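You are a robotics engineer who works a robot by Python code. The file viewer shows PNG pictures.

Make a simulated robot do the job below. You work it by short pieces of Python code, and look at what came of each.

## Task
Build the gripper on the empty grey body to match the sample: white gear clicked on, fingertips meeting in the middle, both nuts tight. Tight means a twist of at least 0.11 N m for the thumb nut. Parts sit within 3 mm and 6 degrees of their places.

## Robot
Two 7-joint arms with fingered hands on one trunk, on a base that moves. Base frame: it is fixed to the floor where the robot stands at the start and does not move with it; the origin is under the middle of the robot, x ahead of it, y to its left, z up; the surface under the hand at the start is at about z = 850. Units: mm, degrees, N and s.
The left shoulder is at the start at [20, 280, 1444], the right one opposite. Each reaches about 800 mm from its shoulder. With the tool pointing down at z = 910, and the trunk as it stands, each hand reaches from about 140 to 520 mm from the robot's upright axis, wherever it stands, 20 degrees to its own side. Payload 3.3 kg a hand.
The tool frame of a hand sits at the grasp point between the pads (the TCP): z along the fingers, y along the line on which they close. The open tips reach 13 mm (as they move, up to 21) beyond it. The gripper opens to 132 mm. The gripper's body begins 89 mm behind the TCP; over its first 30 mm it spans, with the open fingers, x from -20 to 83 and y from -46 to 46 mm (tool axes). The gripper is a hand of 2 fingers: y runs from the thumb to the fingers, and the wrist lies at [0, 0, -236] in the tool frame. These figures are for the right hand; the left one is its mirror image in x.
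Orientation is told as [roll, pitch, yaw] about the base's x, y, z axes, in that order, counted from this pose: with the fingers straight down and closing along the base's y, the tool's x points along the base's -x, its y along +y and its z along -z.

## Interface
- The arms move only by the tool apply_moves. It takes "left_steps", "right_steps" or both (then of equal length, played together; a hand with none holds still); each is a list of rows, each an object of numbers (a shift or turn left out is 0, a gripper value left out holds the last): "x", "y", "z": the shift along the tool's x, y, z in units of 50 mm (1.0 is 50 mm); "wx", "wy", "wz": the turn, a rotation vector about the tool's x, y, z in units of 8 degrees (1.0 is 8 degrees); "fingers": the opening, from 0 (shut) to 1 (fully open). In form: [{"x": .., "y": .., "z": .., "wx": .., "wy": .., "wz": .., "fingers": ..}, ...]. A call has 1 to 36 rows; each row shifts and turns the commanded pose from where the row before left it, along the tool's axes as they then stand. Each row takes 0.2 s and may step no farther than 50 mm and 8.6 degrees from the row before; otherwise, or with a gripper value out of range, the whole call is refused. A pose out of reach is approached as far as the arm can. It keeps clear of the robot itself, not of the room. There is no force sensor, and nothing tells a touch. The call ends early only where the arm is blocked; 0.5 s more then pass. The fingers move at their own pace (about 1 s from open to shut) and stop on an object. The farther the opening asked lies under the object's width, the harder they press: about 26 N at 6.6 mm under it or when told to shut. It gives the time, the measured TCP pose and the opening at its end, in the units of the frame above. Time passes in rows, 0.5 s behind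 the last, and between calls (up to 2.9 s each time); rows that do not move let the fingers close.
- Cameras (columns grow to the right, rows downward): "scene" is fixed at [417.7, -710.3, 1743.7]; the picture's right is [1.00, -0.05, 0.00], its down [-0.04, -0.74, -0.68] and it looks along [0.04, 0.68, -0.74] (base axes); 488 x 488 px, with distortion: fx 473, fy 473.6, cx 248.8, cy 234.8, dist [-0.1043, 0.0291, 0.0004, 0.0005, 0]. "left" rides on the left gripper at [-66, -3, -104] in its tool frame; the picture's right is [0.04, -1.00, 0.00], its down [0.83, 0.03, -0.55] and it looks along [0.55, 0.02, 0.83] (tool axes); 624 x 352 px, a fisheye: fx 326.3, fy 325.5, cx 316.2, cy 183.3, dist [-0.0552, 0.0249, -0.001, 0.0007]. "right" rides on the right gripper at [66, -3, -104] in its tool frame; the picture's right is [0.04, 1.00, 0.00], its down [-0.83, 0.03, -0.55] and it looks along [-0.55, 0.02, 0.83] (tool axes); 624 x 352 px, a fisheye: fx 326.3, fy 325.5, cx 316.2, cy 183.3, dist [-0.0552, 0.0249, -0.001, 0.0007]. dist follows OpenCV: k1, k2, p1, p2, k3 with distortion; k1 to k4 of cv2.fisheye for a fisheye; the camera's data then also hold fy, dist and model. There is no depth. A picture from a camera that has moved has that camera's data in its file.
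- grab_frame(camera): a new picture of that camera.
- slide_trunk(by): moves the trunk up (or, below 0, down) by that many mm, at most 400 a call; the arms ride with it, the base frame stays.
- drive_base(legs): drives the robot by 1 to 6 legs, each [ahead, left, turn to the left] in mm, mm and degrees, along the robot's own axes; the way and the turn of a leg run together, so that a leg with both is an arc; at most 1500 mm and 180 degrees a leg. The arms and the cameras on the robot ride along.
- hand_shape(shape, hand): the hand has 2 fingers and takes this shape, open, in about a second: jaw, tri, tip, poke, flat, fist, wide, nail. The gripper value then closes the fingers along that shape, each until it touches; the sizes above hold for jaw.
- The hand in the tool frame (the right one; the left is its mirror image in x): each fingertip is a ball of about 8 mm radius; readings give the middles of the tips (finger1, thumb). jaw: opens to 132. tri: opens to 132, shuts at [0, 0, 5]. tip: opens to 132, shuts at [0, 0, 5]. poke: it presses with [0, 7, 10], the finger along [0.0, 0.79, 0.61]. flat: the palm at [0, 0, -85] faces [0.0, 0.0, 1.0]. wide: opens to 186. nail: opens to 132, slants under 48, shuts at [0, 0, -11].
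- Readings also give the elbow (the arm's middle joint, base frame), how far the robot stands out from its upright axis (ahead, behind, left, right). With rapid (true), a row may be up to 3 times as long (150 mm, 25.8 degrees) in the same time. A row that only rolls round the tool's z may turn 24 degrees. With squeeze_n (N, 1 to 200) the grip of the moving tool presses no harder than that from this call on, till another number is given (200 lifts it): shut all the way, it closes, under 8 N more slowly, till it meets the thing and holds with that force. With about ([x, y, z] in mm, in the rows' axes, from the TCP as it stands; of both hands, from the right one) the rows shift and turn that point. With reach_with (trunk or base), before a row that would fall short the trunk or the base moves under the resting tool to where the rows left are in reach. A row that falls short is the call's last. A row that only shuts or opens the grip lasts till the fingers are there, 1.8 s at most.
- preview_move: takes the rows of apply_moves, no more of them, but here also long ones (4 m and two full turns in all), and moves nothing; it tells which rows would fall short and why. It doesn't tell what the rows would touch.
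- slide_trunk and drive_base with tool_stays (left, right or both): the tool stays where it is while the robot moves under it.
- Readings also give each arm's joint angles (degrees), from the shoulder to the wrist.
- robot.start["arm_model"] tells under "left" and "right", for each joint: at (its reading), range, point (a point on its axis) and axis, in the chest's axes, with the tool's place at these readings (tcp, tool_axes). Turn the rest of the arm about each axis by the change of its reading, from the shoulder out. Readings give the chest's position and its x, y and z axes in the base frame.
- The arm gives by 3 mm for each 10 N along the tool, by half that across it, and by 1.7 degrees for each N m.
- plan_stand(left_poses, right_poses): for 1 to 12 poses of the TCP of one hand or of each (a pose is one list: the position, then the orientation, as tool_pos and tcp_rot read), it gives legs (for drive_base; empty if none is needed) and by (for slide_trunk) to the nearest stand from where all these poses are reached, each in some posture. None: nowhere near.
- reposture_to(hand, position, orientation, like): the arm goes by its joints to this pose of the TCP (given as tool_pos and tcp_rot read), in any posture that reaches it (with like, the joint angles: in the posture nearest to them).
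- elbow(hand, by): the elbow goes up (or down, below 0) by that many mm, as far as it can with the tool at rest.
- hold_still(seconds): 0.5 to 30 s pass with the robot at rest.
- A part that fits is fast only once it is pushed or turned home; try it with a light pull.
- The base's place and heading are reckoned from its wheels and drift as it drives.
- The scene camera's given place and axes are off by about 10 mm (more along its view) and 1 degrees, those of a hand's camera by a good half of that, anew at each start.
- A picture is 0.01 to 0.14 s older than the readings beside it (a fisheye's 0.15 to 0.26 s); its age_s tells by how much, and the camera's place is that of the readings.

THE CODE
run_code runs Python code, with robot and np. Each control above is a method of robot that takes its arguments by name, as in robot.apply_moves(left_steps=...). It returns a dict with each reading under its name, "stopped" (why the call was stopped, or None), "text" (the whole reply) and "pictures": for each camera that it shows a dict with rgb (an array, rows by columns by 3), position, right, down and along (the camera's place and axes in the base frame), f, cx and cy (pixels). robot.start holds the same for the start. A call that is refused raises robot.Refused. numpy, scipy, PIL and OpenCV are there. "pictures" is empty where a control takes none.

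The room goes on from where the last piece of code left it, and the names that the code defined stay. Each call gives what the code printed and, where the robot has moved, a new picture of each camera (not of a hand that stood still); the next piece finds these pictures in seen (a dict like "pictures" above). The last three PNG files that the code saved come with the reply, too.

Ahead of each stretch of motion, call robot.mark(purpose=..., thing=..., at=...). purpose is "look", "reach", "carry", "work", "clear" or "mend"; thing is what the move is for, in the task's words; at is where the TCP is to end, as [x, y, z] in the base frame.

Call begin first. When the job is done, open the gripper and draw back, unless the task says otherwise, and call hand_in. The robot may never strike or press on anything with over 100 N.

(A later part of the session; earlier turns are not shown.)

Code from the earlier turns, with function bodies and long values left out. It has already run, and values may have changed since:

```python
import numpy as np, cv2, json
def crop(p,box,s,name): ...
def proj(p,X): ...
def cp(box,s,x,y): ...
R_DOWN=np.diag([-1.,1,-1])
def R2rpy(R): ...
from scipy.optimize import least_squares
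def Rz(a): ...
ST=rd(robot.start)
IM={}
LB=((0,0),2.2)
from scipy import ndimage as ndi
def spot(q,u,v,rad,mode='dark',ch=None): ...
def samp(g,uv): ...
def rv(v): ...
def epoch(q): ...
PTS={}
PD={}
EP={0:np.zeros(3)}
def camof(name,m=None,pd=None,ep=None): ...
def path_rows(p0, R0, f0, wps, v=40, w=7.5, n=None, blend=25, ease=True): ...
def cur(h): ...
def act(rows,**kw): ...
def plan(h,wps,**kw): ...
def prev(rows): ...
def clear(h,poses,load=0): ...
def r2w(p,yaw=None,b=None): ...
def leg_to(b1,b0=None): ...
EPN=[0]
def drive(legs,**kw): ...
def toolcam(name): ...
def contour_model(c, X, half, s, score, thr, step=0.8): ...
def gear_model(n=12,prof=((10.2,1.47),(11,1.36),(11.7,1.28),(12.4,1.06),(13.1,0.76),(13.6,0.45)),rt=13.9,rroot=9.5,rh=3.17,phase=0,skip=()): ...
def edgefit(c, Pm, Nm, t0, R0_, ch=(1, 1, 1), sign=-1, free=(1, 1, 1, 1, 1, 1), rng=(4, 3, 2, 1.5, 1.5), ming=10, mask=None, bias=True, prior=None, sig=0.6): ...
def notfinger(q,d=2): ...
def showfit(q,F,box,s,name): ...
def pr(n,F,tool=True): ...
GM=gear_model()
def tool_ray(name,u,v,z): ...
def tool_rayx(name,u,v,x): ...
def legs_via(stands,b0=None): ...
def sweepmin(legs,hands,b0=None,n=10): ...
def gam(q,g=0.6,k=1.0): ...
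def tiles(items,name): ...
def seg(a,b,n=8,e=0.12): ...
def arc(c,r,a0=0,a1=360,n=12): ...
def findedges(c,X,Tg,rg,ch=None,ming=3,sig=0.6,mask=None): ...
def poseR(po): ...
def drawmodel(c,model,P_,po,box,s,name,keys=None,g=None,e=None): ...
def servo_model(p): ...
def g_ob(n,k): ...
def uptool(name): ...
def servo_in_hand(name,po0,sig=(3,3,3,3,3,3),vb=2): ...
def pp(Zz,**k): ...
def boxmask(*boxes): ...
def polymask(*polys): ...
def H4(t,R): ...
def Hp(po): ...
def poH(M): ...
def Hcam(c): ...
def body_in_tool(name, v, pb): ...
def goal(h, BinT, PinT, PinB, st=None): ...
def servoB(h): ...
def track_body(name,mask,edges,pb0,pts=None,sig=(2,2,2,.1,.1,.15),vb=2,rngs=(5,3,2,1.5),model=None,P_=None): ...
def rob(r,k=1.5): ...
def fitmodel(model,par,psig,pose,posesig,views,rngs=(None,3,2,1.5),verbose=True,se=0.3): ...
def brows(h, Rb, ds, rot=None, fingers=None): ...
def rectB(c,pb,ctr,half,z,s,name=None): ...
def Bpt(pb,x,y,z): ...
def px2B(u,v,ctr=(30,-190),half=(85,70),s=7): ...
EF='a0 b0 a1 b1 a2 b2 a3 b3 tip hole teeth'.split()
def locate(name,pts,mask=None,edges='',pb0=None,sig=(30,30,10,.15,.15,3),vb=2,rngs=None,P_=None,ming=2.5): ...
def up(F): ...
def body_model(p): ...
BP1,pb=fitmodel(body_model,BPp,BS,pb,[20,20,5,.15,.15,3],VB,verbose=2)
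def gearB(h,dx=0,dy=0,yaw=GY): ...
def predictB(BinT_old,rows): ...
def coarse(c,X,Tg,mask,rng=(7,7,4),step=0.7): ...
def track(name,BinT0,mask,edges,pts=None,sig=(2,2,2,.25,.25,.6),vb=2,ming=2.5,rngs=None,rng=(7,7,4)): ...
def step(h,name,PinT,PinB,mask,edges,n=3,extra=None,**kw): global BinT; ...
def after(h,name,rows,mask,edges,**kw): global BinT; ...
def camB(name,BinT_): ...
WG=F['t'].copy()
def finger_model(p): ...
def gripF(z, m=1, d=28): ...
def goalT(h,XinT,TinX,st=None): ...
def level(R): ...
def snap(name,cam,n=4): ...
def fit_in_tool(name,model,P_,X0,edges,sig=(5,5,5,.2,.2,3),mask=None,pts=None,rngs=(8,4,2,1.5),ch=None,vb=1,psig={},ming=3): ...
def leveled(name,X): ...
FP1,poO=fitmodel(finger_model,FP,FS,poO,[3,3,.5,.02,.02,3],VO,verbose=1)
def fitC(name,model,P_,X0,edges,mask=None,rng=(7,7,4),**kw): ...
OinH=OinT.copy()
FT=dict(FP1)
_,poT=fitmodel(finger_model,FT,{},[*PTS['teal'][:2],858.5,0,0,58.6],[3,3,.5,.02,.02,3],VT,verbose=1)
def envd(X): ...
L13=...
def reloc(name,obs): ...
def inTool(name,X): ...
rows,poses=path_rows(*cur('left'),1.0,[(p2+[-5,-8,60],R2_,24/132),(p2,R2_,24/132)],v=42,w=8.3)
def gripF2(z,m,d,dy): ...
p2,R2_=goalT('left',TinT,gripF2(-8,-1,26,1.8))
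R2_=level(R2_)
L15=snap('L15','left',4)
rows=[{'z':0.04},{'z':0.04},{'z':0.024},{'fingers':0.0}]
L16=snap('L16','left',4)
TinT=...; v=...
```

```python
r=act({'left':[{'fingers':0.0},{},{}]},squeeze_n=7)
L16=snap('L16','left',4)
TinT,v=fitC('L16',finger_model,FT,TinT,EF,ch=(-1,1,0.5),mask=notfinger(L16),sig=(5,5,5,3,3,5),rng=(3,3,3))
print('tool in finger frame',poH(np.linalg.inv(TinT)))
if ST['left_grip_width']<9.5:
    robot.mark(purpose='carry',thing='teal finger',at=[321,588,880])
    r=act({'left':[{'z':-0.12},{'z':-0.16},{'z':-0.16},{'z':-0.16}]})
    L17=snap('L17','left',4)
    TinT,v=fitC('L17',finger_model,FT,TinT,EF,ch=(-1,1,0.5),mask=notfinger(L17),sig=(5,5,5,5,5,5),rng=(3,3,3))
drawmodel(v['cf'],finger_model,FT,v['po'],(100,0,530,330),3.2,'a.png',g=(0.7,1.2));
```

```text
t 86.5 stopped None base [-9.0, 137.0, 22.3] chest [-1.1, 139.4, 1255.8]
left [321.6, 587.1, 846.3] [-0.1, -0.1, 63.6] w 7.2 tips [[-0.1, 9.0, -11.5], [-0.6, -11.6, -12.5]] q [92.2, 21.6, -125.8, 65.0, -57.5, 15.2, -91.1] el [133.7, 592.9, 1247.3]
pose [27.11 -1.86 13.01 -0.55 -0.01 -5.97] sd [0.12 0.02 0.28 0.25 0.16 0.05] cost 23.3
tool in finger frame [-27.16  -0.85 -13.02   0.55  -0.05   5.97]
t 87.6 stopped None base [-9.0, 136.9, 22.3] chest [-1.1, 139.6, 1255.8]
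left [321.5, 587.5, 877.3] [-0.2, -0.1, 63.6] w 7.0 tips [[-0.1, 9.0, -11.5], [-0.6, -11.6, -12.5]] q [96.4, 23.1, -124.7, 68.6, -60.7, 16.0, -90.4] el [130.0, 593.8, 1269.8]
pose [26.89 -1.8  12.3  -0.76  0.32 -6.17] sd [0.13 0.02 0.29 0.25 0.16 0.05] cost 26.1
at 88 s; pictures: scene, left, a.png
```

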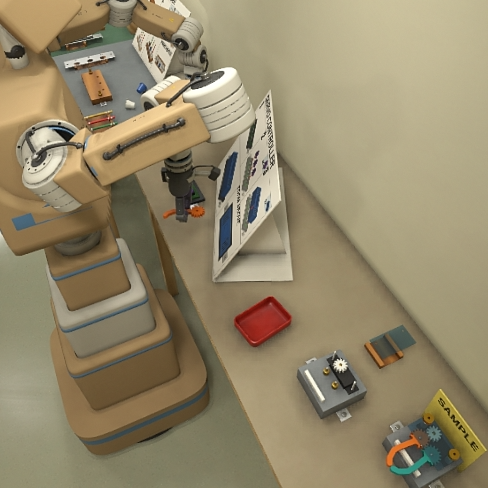

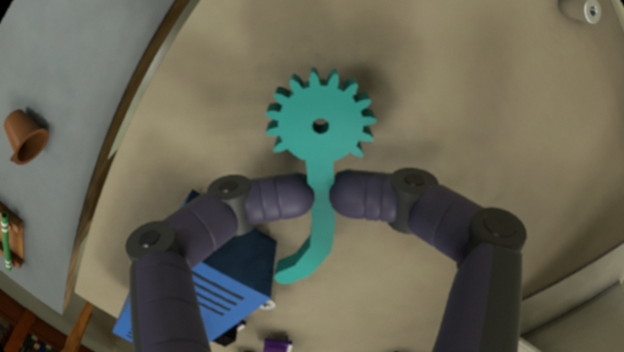

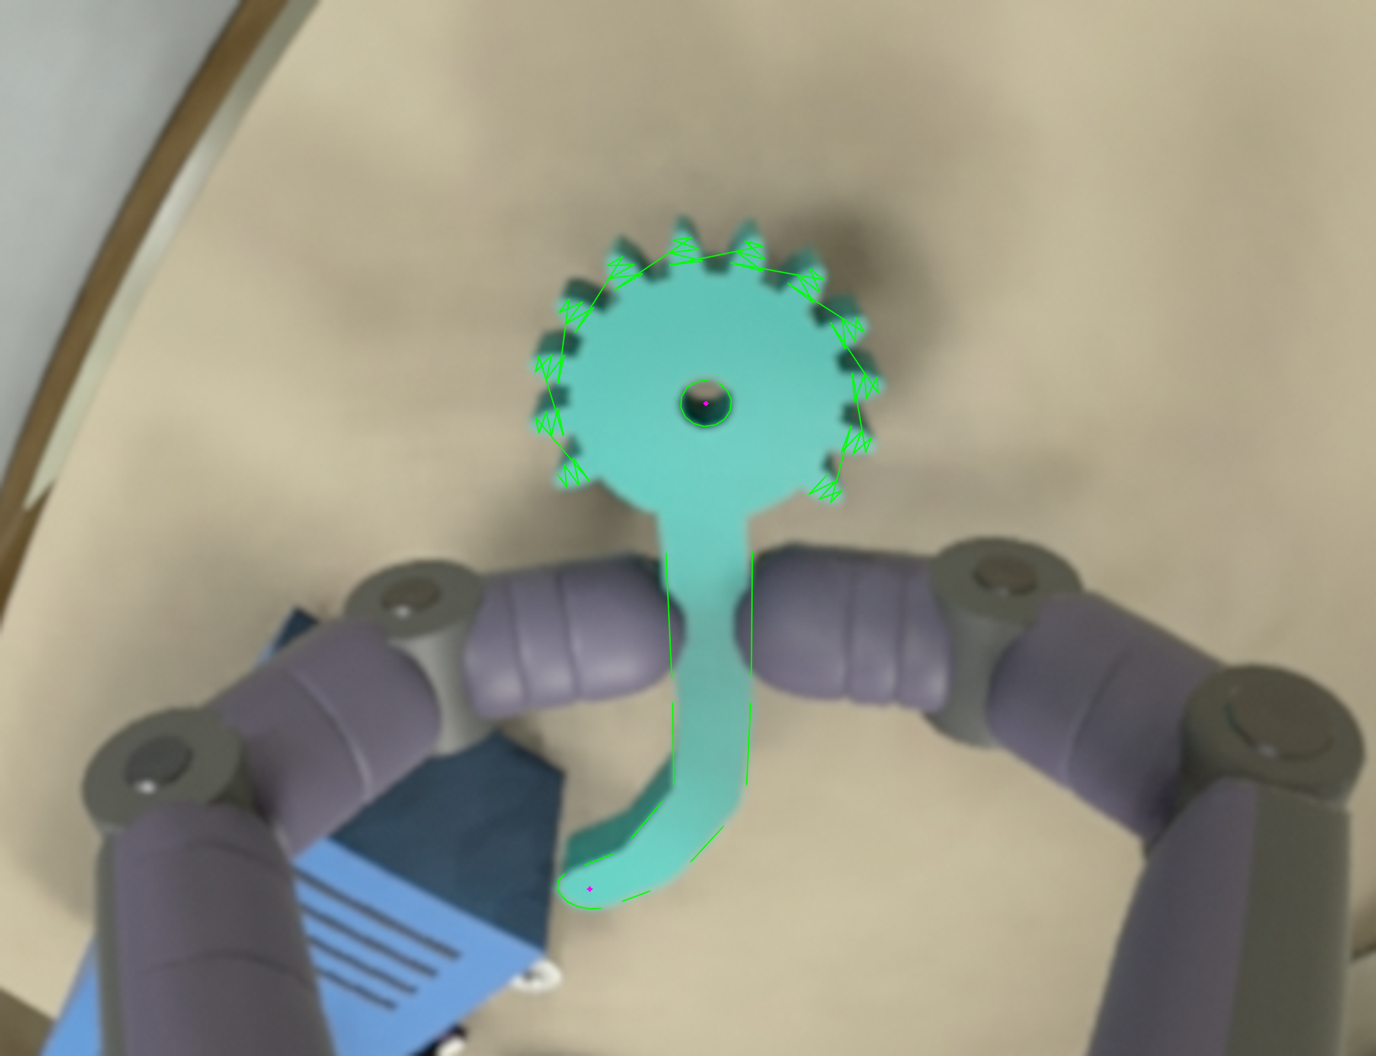

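```python
TinH=TinT.copy()
pcL,RcL=r2w((258,175,980),35)
p,R=cur('left')
rowsL,poses=path_rows(p,R,0,[(p+[0,-5,62],None,None),(pcL,RcL,None)],v=38);print(len(rowsL),clear('left',poses,1));prev({'left':rowsL})
for via in [[(20,-410,10)],[(-30,-150,5),(20,-410,10)],[(-20,-120,15),(20,-410,10)],[(-40,-150,5),(10,-420,8)]]:
    legs=legs_via(via);print(via,np.round(legs),sweepmin(legs,{'left':(pcL,RcL,1),'right':(*cur('right'),1)}))
```

```text
10 {'wall': 89, 'bluebox': 22}
every row is in reach
left fingertips at the last pose, as now bent (base frame): [[156.0, 401.0, 991.0], [173.0, 390.0, 992.0]]
[(20, -410, 10)] [[ -73. -537.    9.]] {'left': 78, 'right': 27}
[(-30, -150, 5), (20, -410, 10)] [[ -86. -277.    4.]
 [  16. -264.    5.]] {'left': 78, 'right': 44}
[(-20, -120, 15), (20, -410, 10)] [[ -96. -240.   14.]
 [ -24. -292.   -5.]] {'left': 78, 'right': 36}
[(-40, -150, 5), (10, -420, 8)] [[ -96. -276.    4.]
 [  19. -274.    3.]] {'left': 78, 'right': 48}
at 88 s; pictures: scene
```

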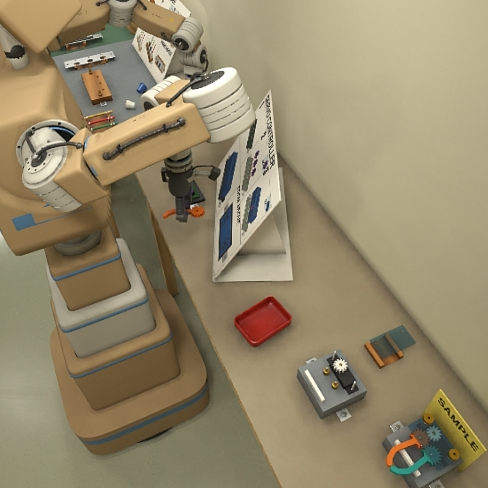

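```python
legs=legs_via([(-15,-415,8)]);m=sweepmin(legs,{'left':(pcL,RcL,1),'right':(*cur('right'),1)});print(np.round(legs),m)
if min(m.values())>38:
    robot.mark(purpose='carry',thing='teal finger',at=[float(x) for x in pcL])
    r=act({'left':rowsL})
    robot.mark(purpose='carry',thing='orange finger',at=[550,-315,898])
    r=drive(legs)
    R25=snap('R25','right',4);L18=snap('L18','left',4);crop(R25,(0,0,624,352),2.2,'a.png')
```

```text
[[ -99. -540.    7.]] {'left': 93, 'right': 32}
at 88 s; pictures: none, as the robot has not moved
```

```python
legs=legs_via([(-22,-415,8)]);m=sweepmin(legs,{'left':(pcL,RcL,1),'right':(*cur('right'),1)});print(np.round(legs),m)
robot.mark(purpose='carry',thing='teal finger',at=[float(x) for x in pcL])
r=act({'left':rowsL})
robot.mark(purpose='carry',thing='orange finger',at=[550,-315,898])
r=drive(legs)
R25=snap('R25','right',4);L18=snap('L18','left',4);crop(R25,(0,0,624,352),2.2,'a.png')
```

```text
[[-106. -540.    7.]] {'left': 93, 'right': 33}
t 90.1 stopped None base [-9.0, 137.0, 22.3] chest [-0.2, 138.2, 1264.5]
left [163.3, 393.6, 979.4] [0.2, -0.3, 57.2] w 6.9 tips [[-0.1, 9.0, -11.5], [-0.6, -11.6, -12.5]] q [112.2, 20.3, -109.4, 137.0, -67.8, 5.4, -30.7] el [124.7, 580.4, 1361.1]
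t 93.7 stopped None base [140.0, -418.7, 29.2] chest [146.6, -416.2, 1264.7]
left [280.6, -143.5, 978.4] [0.1, 0.0, 64.1] w 6.9 tips [[-0.1, 9.0, -11.5], [-0.6, -11.6, -12.5]] q [112.2, 20.5, -109.4, 136.9, -67.8, 5.6, -31.0] el [216.6, 31.7, 1359.9]
right [455.5, -451.6, 975.1] [0.0, 0.0, 178.9] w 5.2 tips [[0.6, 9.4, -11.4], [0.1, -14.6, -12.7]] q [114.0, 21.6, -113.3, 136.9, -64.8, 4.7, -37.8] el [565.3, -599.2, 1365.7]
at 94 s; pictures: scene, right, left, a.png
```

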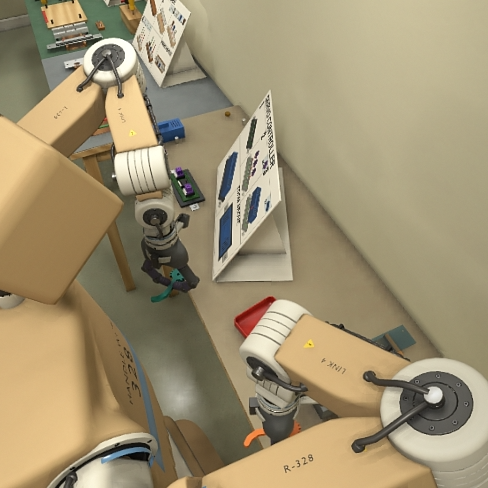

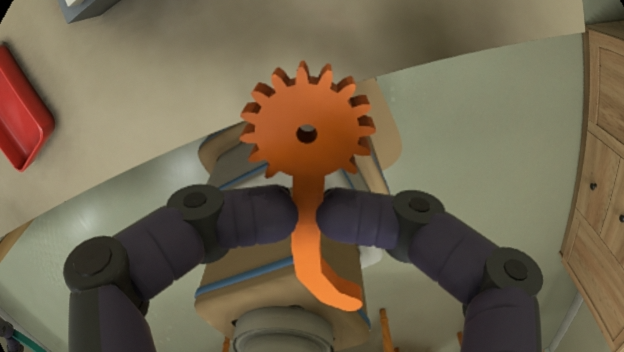

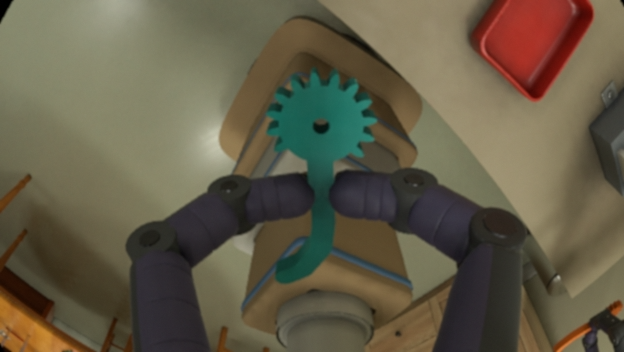

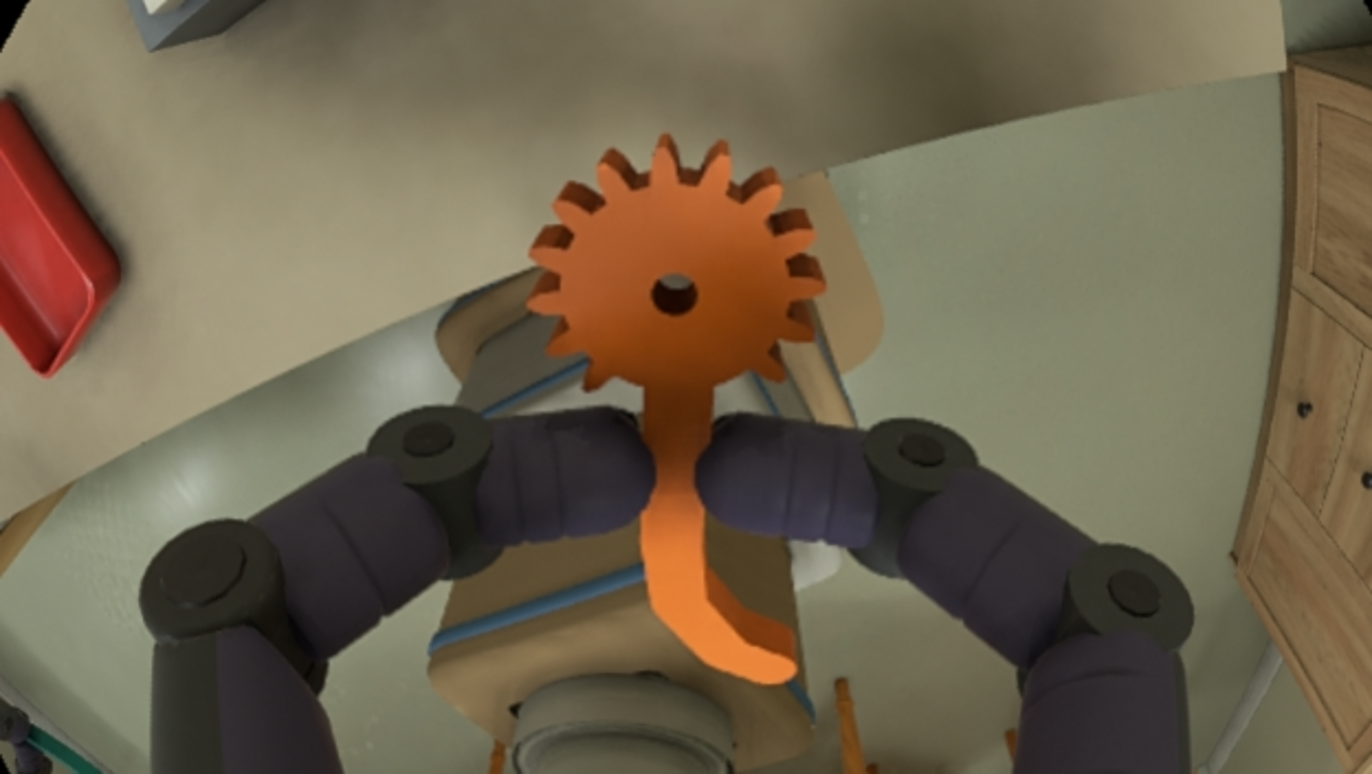

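```python
EP[EPN[0]]=np.zeros(3)
pb0=pb.copy();pb0[3:5]=0
pbR,BinT,v=locate('R25',pp(LB,cfl=(152,52),dfl=(222,33),rfl=(152,14)),None,'',pb0,sig=(30,30,1.2,.15,.15,.7),rngs=(None,))
OinH,v=fitC('R25',finger_model,FP1,OinH,EF,ch=(1,0,-0.5),mask=notfinger(R25),sig=(5,5,5,5,5,5),rng=(2,2,2))
def fingB(h,m=1,yaw=0,dx=0,dy=0): return H4([BP1['bx']+dx,m*BP1['by']+dy,h],Rz(yaw))
p2,R2_=goal('right',BinT,OinH,fingB(58));print(p2,R2rpy(R2_))
rows,poses=path_rows(*cur('right'),0,[(p2+[-12,-12,14],R2_,None),(p2,R2_,None)],v=34);rows+=[{}];print(len(rows),clear('right',poses,1))
if prev({'right':rows}):
    r=act({'right':rows})
    R26=snap('R26','right',4);crop(gam(R26,0.8,1.1),(100,0,560,300),3,'a.png')
```

```text
R25 [ 0.  0.  0.  0.  0. -0.] {'.cfl': [-0.6, -0.1], '.dfl': [0.2, 0.4], '.rfl': [0.3, -0.2]}
pose [ 607.48 -313.8   888.76   -0.03   -0.04   21.16] sd [0.28 1.43 1.14 0.15 0.15 0.66] cost 1.3
pose [ -26.32   -2.64   11.34   -1.31    0.43 -173.78] sd [0.09 0.02 0.2  0.22 0.12 0.04] cost 38.6
[ 550.45 -317.93  935.14] [  -1.35    0.33 -165.03]
8 {}
every row is in reach
right fingertips at the last pose, as now bent (base frame): [[554.0, -328.0, 947.0], [548.0, -307.0, 948.0]]
t 96.3 stopped None base [139.9, -418.3, 29.2] chest [146.7, -416.2, 1264.4]
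right [552.8, -317.6, 937.0] [-1.4, 0.6, -164.9] w 5.2 tips [[0.6, 9.4, -11.4], [0.1, -14.6, -12.7]] q [105.2, 5.8, -119.4, 88.4, -61.0, 14.2, -82.9] el [551.6, -518.6, 1325.9]
at 96 s; pictures: scene, right, a.png
```

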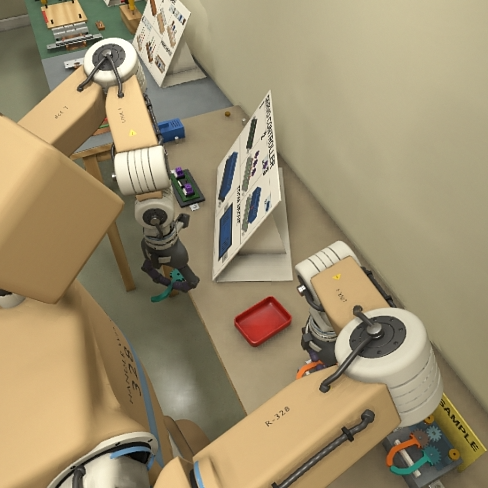

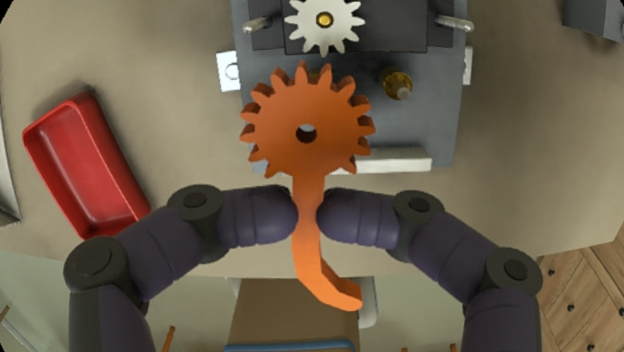

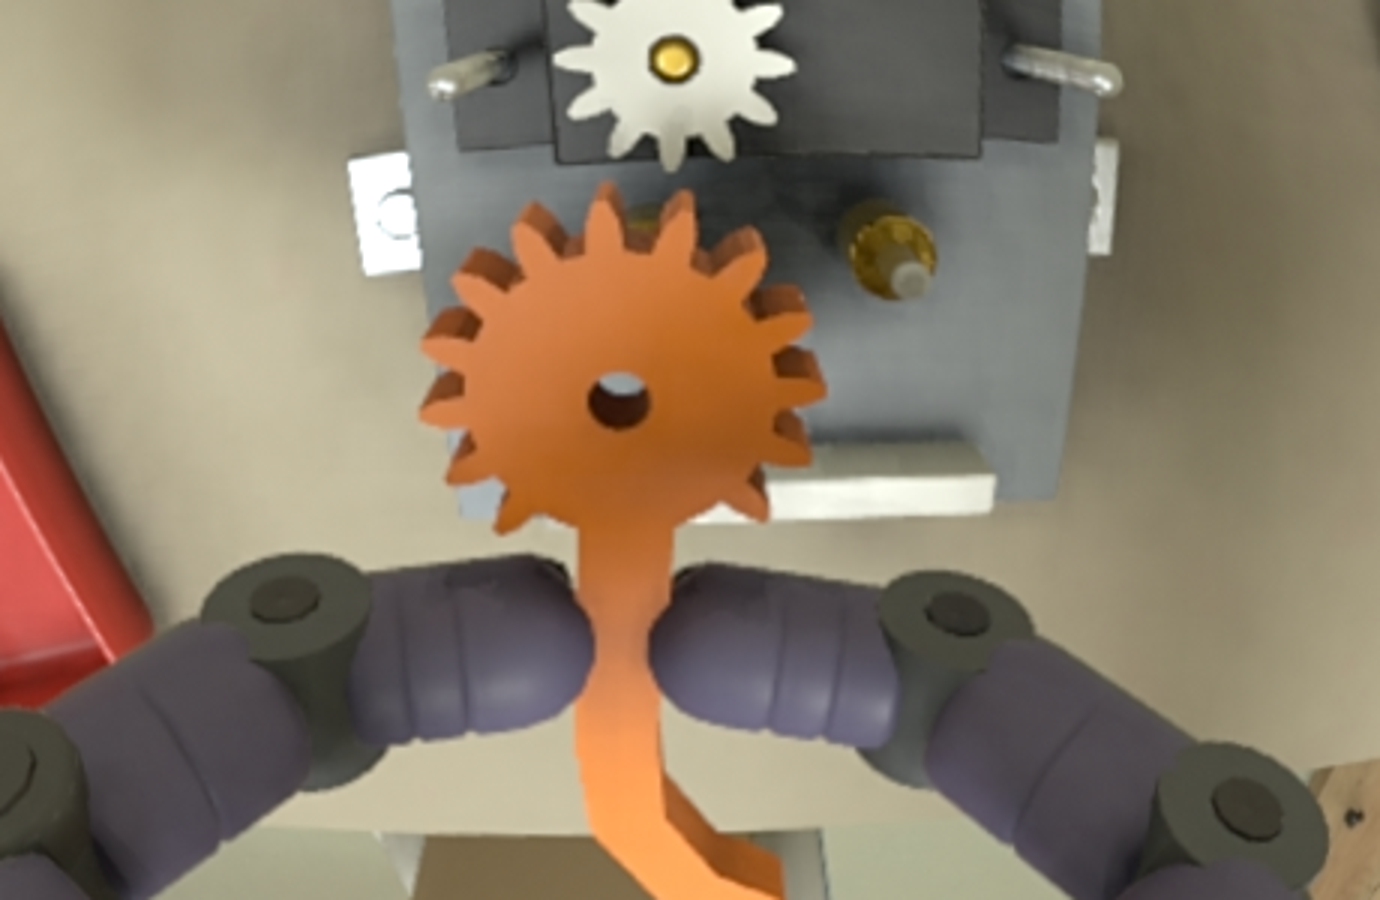

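```python
_bm2=body_model
def body_model(p):
    P_,cu=_bm2(p);Rg=Rz(p['gph']);o=np.array([p['gx'],p['gy'],p['gz']])
    cu['gear']=(GM[0][:-24:2]@Rg.T+o,np.cross(GM[1][:-24:2],[0,0,1.])@Rg.T);P_['g']=o
    cu['tfe']=seg(P_['tfr'],P_['tfr']+[0,13,0],4,.2);cu['tfe2']=seg(P_['tfl'],P_['tfl']-[0,13,0],4,.2)
    return P_,cu
BP1.update(gx=WG[0],gy=WG[1],gz=WG[2],gph=-4.36)
def colmask(q,kind,d=3):
    im=q['rgb'];r_,g_,b_=im[...,0],im[...,1],im[...,2]
    m={'orange':(r_>1.35*g_)&(r_>g_+18),'teal':(g_>1.3*r_)&(g_>r_+12)}[kind]
    m=ndi.binary_dilation(ndi.binary_fill_holes(ndi.binary_closing(ndi.binary_opening(m,iterations=1),iterations=2)),iterations=d)
    return lambda e:samp(m.astype(float),e)<0.3
def AND(*ms): return lambda e:np.all([m(e) for m in ms],0)
RN=polymask([(58,352),(58,258),(90,232),(170,182),(285,178),(345,183),(440,188),(545,262),(548,352),(450,352),(450,305),(395,268),(330,250),(275,250),(215,268),(160,305),(160,352)])
BE='front left right rf rb rr b2 vr tr tl pf gear'
B0=predictB(BinT,rows)
BinT,v=track('R26',B0,AND(RN,colmask(R26,'orange')),BE,rng=(9,9,4))
OinH,vo=fitC('R26',finger_model,FP1,OinH,EF,ch=(1,0,-0.5),mask=notfinger(R26),sig=(5,5,5,5,5,5),rng=(2,2,2))
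print('finger in body',poH(np.linalg.inv(BinT)@OinH),'pin',BP1['bx'],BP1['by'])
drawmodel(v['cf'],body_model,BP1,v['po'],(200,0,500,200),4.5,'a.png',keys=BE.split(),g=(0.8,1.1));
```

```text
R26 [-0. -0. -0.  0. -0.  0.] {'front': (1, 0.43), 'left': (5, -0.12), 'right': (8, -0.26), 'rf': (6, -0.13), 'rb': (5, 0.43), 'rr': (3, -0.42), 'b2': (8, 0.52), 'vr': (4, 0.84), 'tr': (0, None), 'tl': (3, 0.59), 'pf': (2, -0.45), 'gear': (58, -0.22)}
pose [ -54.29   13.91  -47.61   -1.25    0.57 -174.41] sd [0.06 0.04 0.17 0.1  0.14 0.08] cost 43.1
pose [ -26.16   -2.71   10.92   -1.47    0.67 -173.62] sd [0.09 0.02 0.2  0.22 0.12 0.04] cost 47.6
finger in body [-26.96  18.01  58.68  -0.23   0.08   0.79] pin -28.20408750339453 16.11314353468466
at 96 s; pictures: a.png
```

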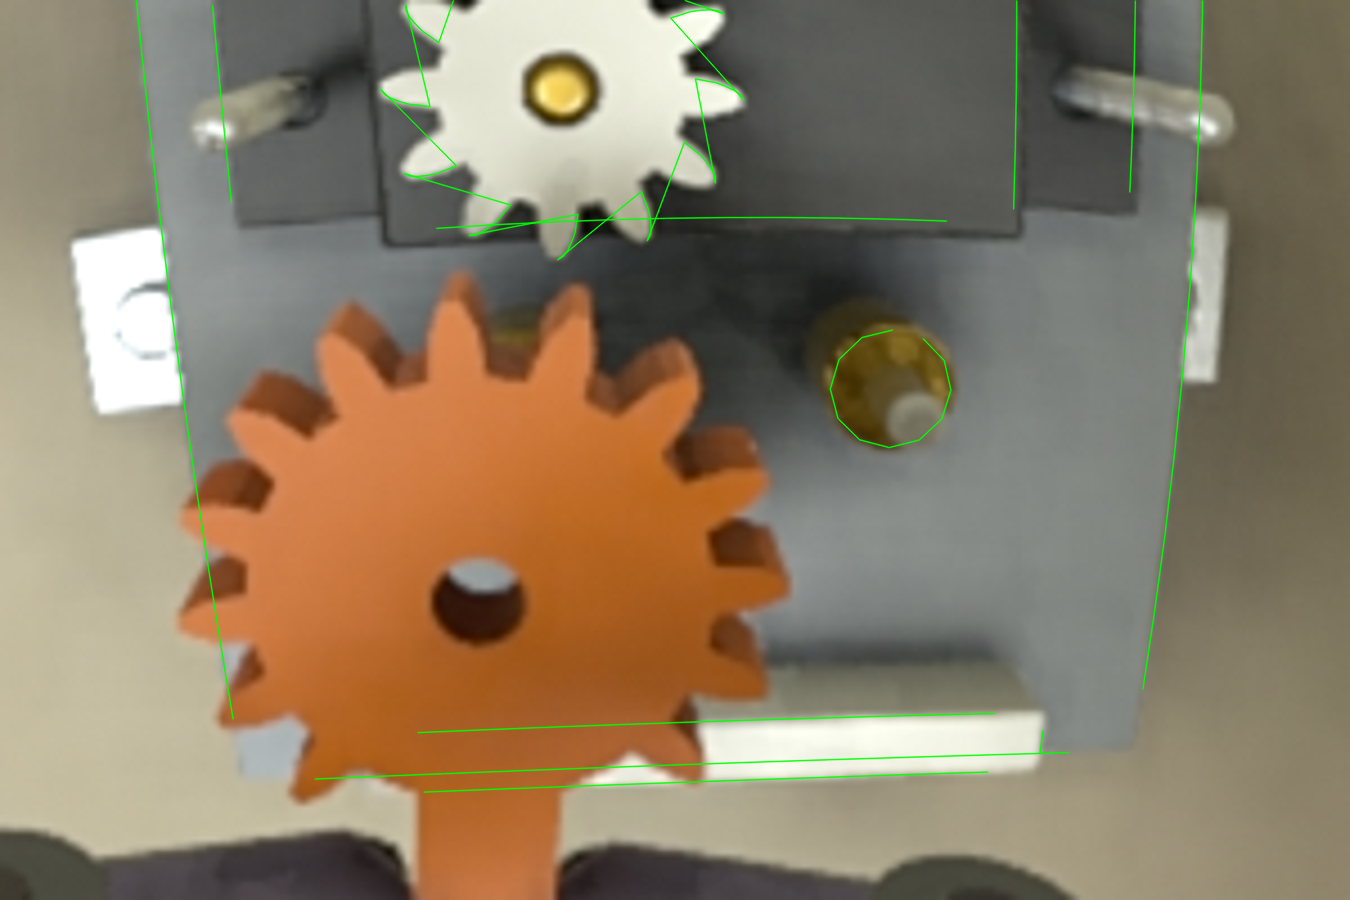

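```python
def body_model(p):
    P_,cu=_bm2(p);Rg=Rz(p['gph']);o=np.array([p['gx'],p['gy'],p['gz']]);idx=[i for i in range(len(GM[0])-24) if i%14 in(2,3,6,7,8,9,13)]
    cu['gear']=(GM[0][idx]@Rg.T+o,np.cross(GM[1][idx],[0,0,1.])@Rg.T);P_['g']=o
    cu['tfe']=seg(P_['tfr'],P_['tfr']+[0,13,0],4,.2);cu['tfe2']=seg(P_['tfl'],P_['tfl']-[0,13,0],4,.2)
    return P_,cu
BE='front left right rf rb rr b2 vr vf gear'
def step2(h,name,PinH,PinB,maskf,edges,rows=None,n=None,v=12,**kw):
    global BinT
    if rows is None:
        p2,R2_=goal(h,BinT,PinH,PinB);rows=plan(h,[(p2,R2_,None)],n=n,v=v)+[{}]
    r=act({h:rows});q=snap(name,h,4);B0=predictB(BinT,rows)
    BinT,vv=track(name,B0,maskf(q),edges,**kw)
    a=poH(np.linalg.inv(BinT)@PinH);b=poH(np.linalg.inv(B0)@PinH);print('part in body',a,'error',a-b);return vv
BinT,v=track('R26',BinT,AND(RN,colmask(R26,'orange')),BE,rng=(1,1,1))
print(poH(np.linalg.inv(BinT)@OinH))
OM=lambda q:AND(RN,colmask(q,'orange'))
v=step2('right','R27',OinH,fingB(35,yaw=-0.4),OM,BE,v=8)
OinH,vo=fitC('R27',finger_model,FP1,OinH,EF,ch=(1,0,-0.5),mask=notfinger(IM['R27']),sig=(5,5,5,5,5,5),rng=(2,2,2))
print('finger in body',poH(np.linalg.inv(BinT)@OinH),'pin',BP1['bx'],BP1['by'])
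drawmodel(v['cf'],body_model,BP1,v['po'],(200,0,520,220),4.2,'a.png',keys=BE.split(),g=(0.8,1.1));
```

```text
R26 [ 0. -0.  0.  0. -0.  0.] {'front': (1, 0.31), 'left': (5, 0.11), 'right': (9, -0.5), 'rf': (6, -0.3), 'rb': (5, 0.2), 'rr': (3, -0.1), 'b2': (7, 0.4), 'vr': (4, 0.79), 'vf': (8, 0.35), 'gear': (58, -0.29)}
pose [ -54.31   13.85  -47.34   -1.26    0.39 -174.53] sd [0.06 0.04 0.18 0.11 0.14 0.07] cost 44.9
[-26.84  17.88  58.49  -0.22   0.26   0.92]
t 97.6 stopped None base [139.9, -418.3, 29.2] chest [146.7, -416.3, 1264.4]
right [549.5, -320.3, 912.2] [-1.8, 0.5, -166.3] w 5.2 tips [[0.6, 9.4, -11.4], [0.1, -14.6, -12.7]] q [101.7, 5.7, -120.4, 88.0, -59.3, 11.0, -81.9] el [551.4, -517.1, 1307.9]
R27 [ 0. -0.  0.  0. -0.  0.] {'front': (0, None), 'left': (8, 0.28), 'right': (7, -0.32), 'rf': (0, None), 'rb': (6, -0.01), 'rr': (3, 0.1), 'b2': (7, -0.66), 'vr': (3, 0.68), 'vf': (8, 0.26), 'gear': (50, -0.39)}
pose [ -58.69   10.4   -24.1    -1.66    0.62 -173.55] sd [0.06 0.04 0.15 0.09 0.15 0.07] cost 42.8
part in body [-31.23  15.67  35.16   0.19   0.04  -0.07] error [-3.03 -0.45  0.16  0.19  0.04  0.33]
pose [ -26.43   -2.71   11.47   -1.71    0.37 -173.64] sd [0.09 0.02 0.19 0.2  0.12 0.04] cost 39.4
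finger in body [-30.96  15.63  35.71  -0.05  -0.25  -0.1 ] pin -28.20408750339453 16.11314353468466
at 98 s; pictures: scene, right, a.png
```

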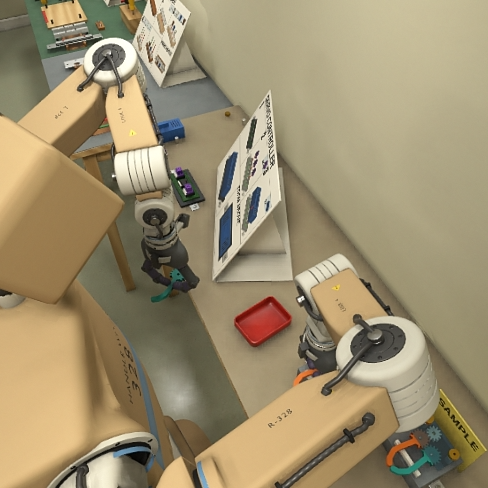

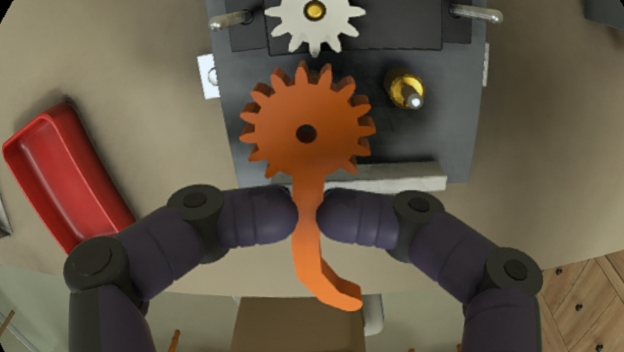

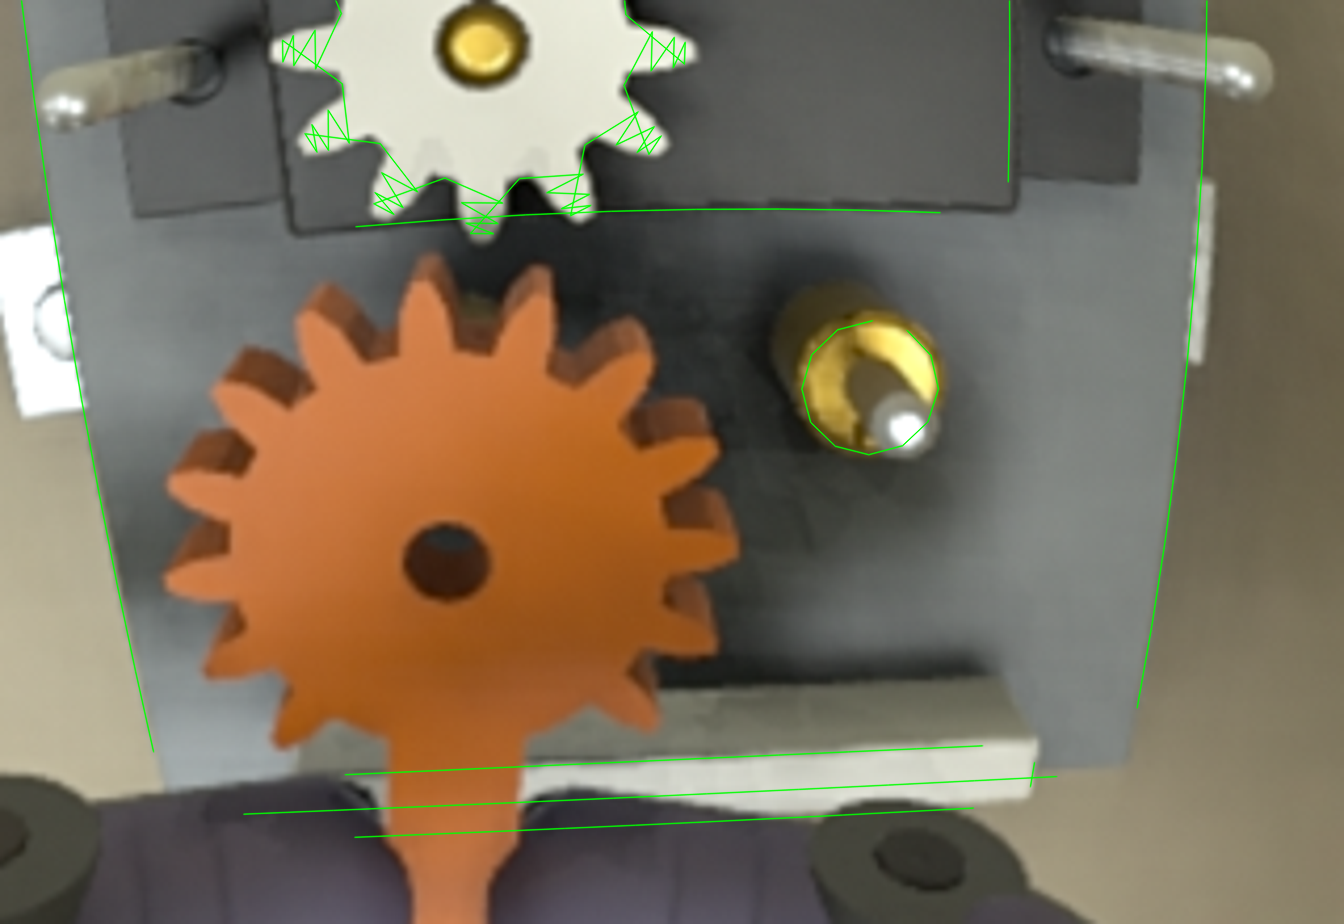

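```python
OinH=Hp(np.array([-26.33,-2.7,11.25,-1.5,0.45,-173.65]))
v=step2('right','R28',OinH,fingB(32.7,yaw=-0.4),OM,BE,n=3)
drawmodel(v['cf'],body_model,BP1,v['po'],(200,0,520,220),4.2,'a.png',keys=BE.split(),g=(0.8,1.1));
```

```text
t 98.5 stopped None base [139.9, -418.3, 29.2] chest [146.7, -416.1, 1264.4]
right [552.5, -320.0, 910.0] [-1.3, 0.4, -166.8] w 5.2 tips [[0.6, 9.4, -11.4], [0.1, -14.6, -12.7]] q [101.3, 4.8, -120.8, 85.9, -59.6, 11.9, -82.3] el [550.6, -510.6, 1305.1]
R28 [ 0.  0.  0. -0. -0. -0.] {'front': (1, -1.26), 'left': (8, 0.33), 'right': (7, -0.49), 'rf': (0, None), 'rb': (0, None), 'rr': (2, 0.35), 'b2': (8, 0.06), 'vr': (3, 0.71), 'vf': (4, 0.07), 'gear': (49, -0.21)}
pose [ -56.35   11.39  -19.29   -1.38    0.33 -173.05] sd [0.07 0.04 0.14 0.09 0.17 0.07] cost 42.2
part in body [-28.27  16.88  30.79  -0.11   0.13  -0.6 ] error [-0.07  0.76 -1.91 -0.11  0.13 -0.2 ]
at 99 s; pictures: scene, a.png
```

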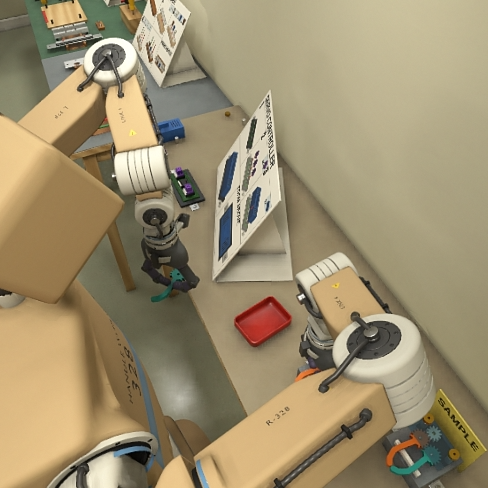

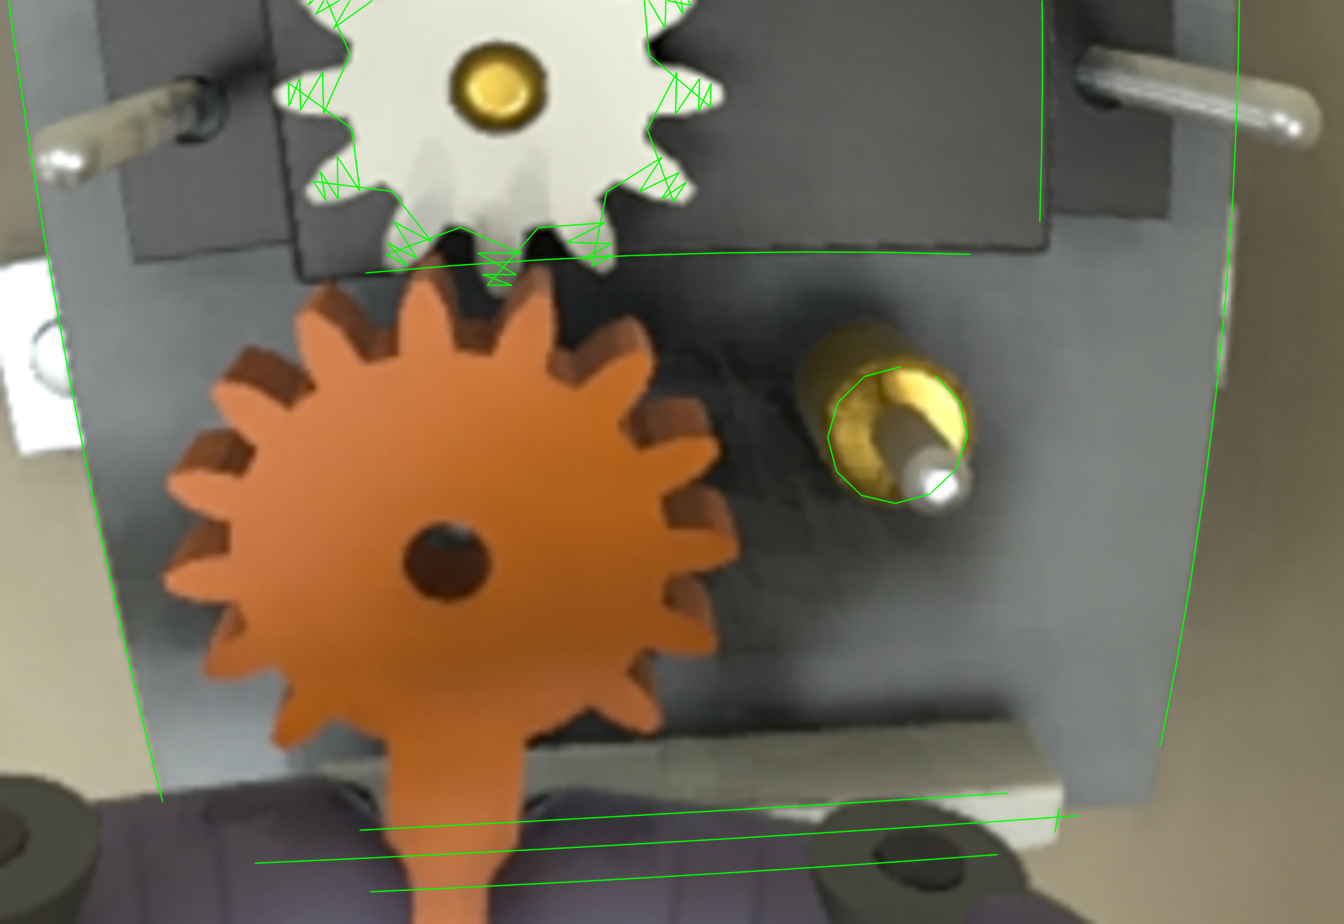

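```python
Rb=poseR(pbR)
rows=brows('right',Rb,[(0,-0.6,-0.2),(0,-0.1,-1.3),(0,0,-2),(0,0,-2)])+[{}]
v=step2('right','R29',OinH,None,OM,BE,rows=rows)
O2,vo=fitC('R29',finger_model,FP1,OinH,EF,ch=(1,0,-0.5),mask=notfinger(IM['R29']),sig=(5,5,5,5,5,5),rng=(2,2,3))
print('finger in body',poH(np.linalg.inv(BinT)@O2))
crop(gam(IM['R29'],0.8,1.1),(200,0,520,220),4.2,'a.png');
```

```text
t 99.6 stopped None base [139.9, -418.3, 29.2] chest [146.3, -416.3, 1264.4]
right [553.0, -319.4, 903.6] [-1.2, 0.5, -166.7] w 5.3 tips [[0.6, 9.4, -11.4], [0.1, -14.6, -12.7]] q [100.6, 4.7, -121.2, 85.5, -59.1, 11.4, -82.7] el [551.1, -513.1, 1301.6]
R29 [-0.  0. -0. -0. -0.  0.] {'front': (0, None), 'left': (8, 0.16), 'right': (7, -0.5), 'rf': (0, None), 'rb': (0, None), 'rr': (0, None), 'b2': (7, -0.79), 'vr': (4, 0.65), 'vf': (5, -0.32), 'gear': (49, -0.29)}
pose [ -55.55   10.37  -15.09   -1.32    0.41 -173.06] sd [0.07 0.03 0.12 0.09 0.17 0.08] cost 40.3
part in body [-27.62  15.9   26.52  -0.17   0.05  -0.59] error [ 0.66 -0.29  1.23 -0.06 -0.08  0.01]
pose [ -26.11   -2.61   15.67   -1.82   -2.74 -173.9 ] sd [0.11 0.02 0.22 0.28 0.16 0.07] cost 82.1
finger in body [-27.88  15.74  30.93  -0.49  -3.13  -0.91]
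at 100 s; pictures: scene, right, a.png
```

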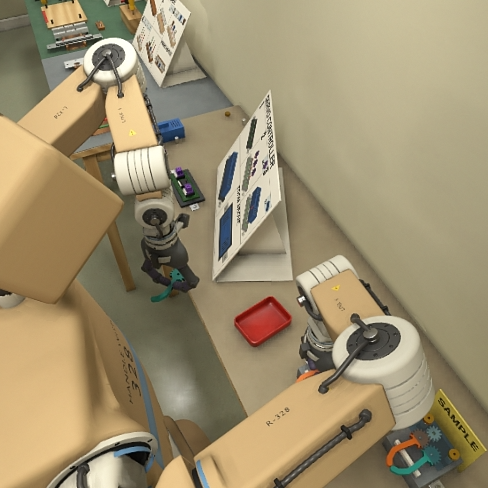

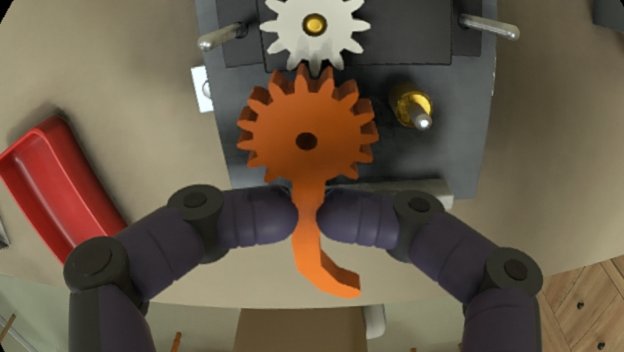

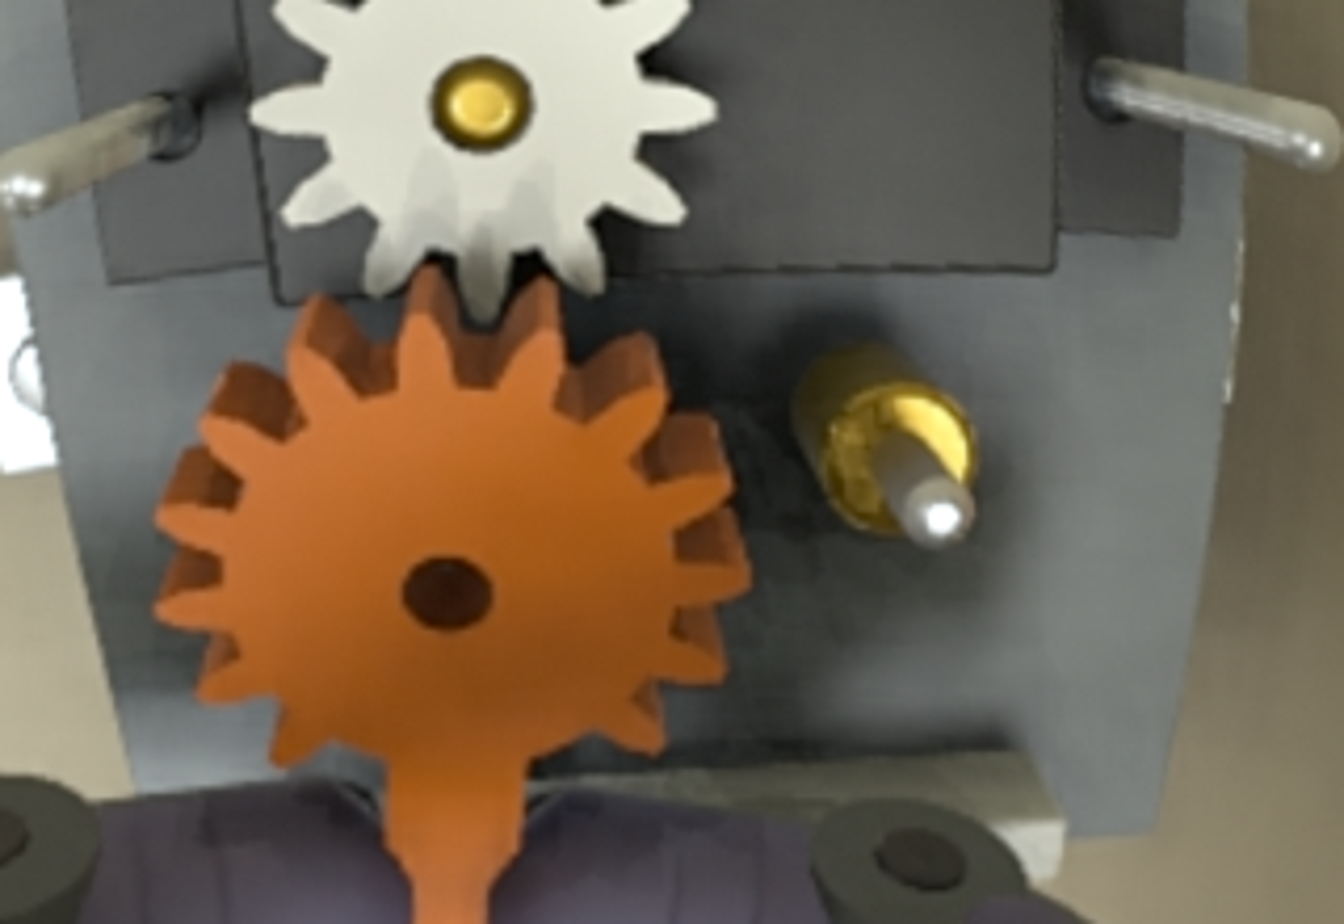

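```python
q=IM['R29']
O2,vo=fit_in_tool('R29',finger_model,FP1,OinH@H4([0,0,3],rv([0,-7,0])),EF,sig=(5,5,5,5,10,5),pts={'hole':cp((200,0),4.2,448,594),'tip':(351,288)},ch=(1,0,-0.5),mask=notfinger(q),rngs=(4,3,2,1.5),vb=2)
M=np.linalg.inv(BinT)@O2;print('finger in body',poH(M),'hole bottom',(M@[0,0,-8,1])[:3],'pin',body_model(BP1)[0]['p1'])
drawmodel(vo['cf'],finger_model,FP1,vo['po'],(220,40,420,310),4,'a.png',g=(0.8,1.1));
cb=camB('R28',np.linalg.inv(np.linalg.inv(BinT)))
tiles([(gam(IM['R28'],0.5,1.5),(288,115,326,155),16),(gam(q,0.5,1.5),(288,120,326,160),16)],'b.png')
```

```text
R29 [-0. -0. -0. -0.  0.  0.] {'.hole': [-0.2, 0.0], '.tip': [-1.9, 4.7], 'a0': (1, -0.14), 'b0': (0, None), 'a1': (6, 0.31), 'b1': (8, 0.0), 'a2': (5, 0.04), 'b2': (5, -0.07), 'a3': (5, 0.1), 'b3': (5, -0.09), 'tip': (8, -0.09), 'hole': (14, 0.5), 'teeth': (77, -0.01)}
pose [ -26.13   -2.59   15.28   -1.85   -7.27 -173.78] sd [0.09 0.02 0.18 0.15 0.1  0.04] cost 51.8
finger in body [-27.86  15.72  30.55  -0.5   -7.67  -0.9 ] hole bottom [-26.79  15.64  22.62] pin [-28.2   16.11  21.7 ]
at 100 s; pictures: a.png, b.png
```

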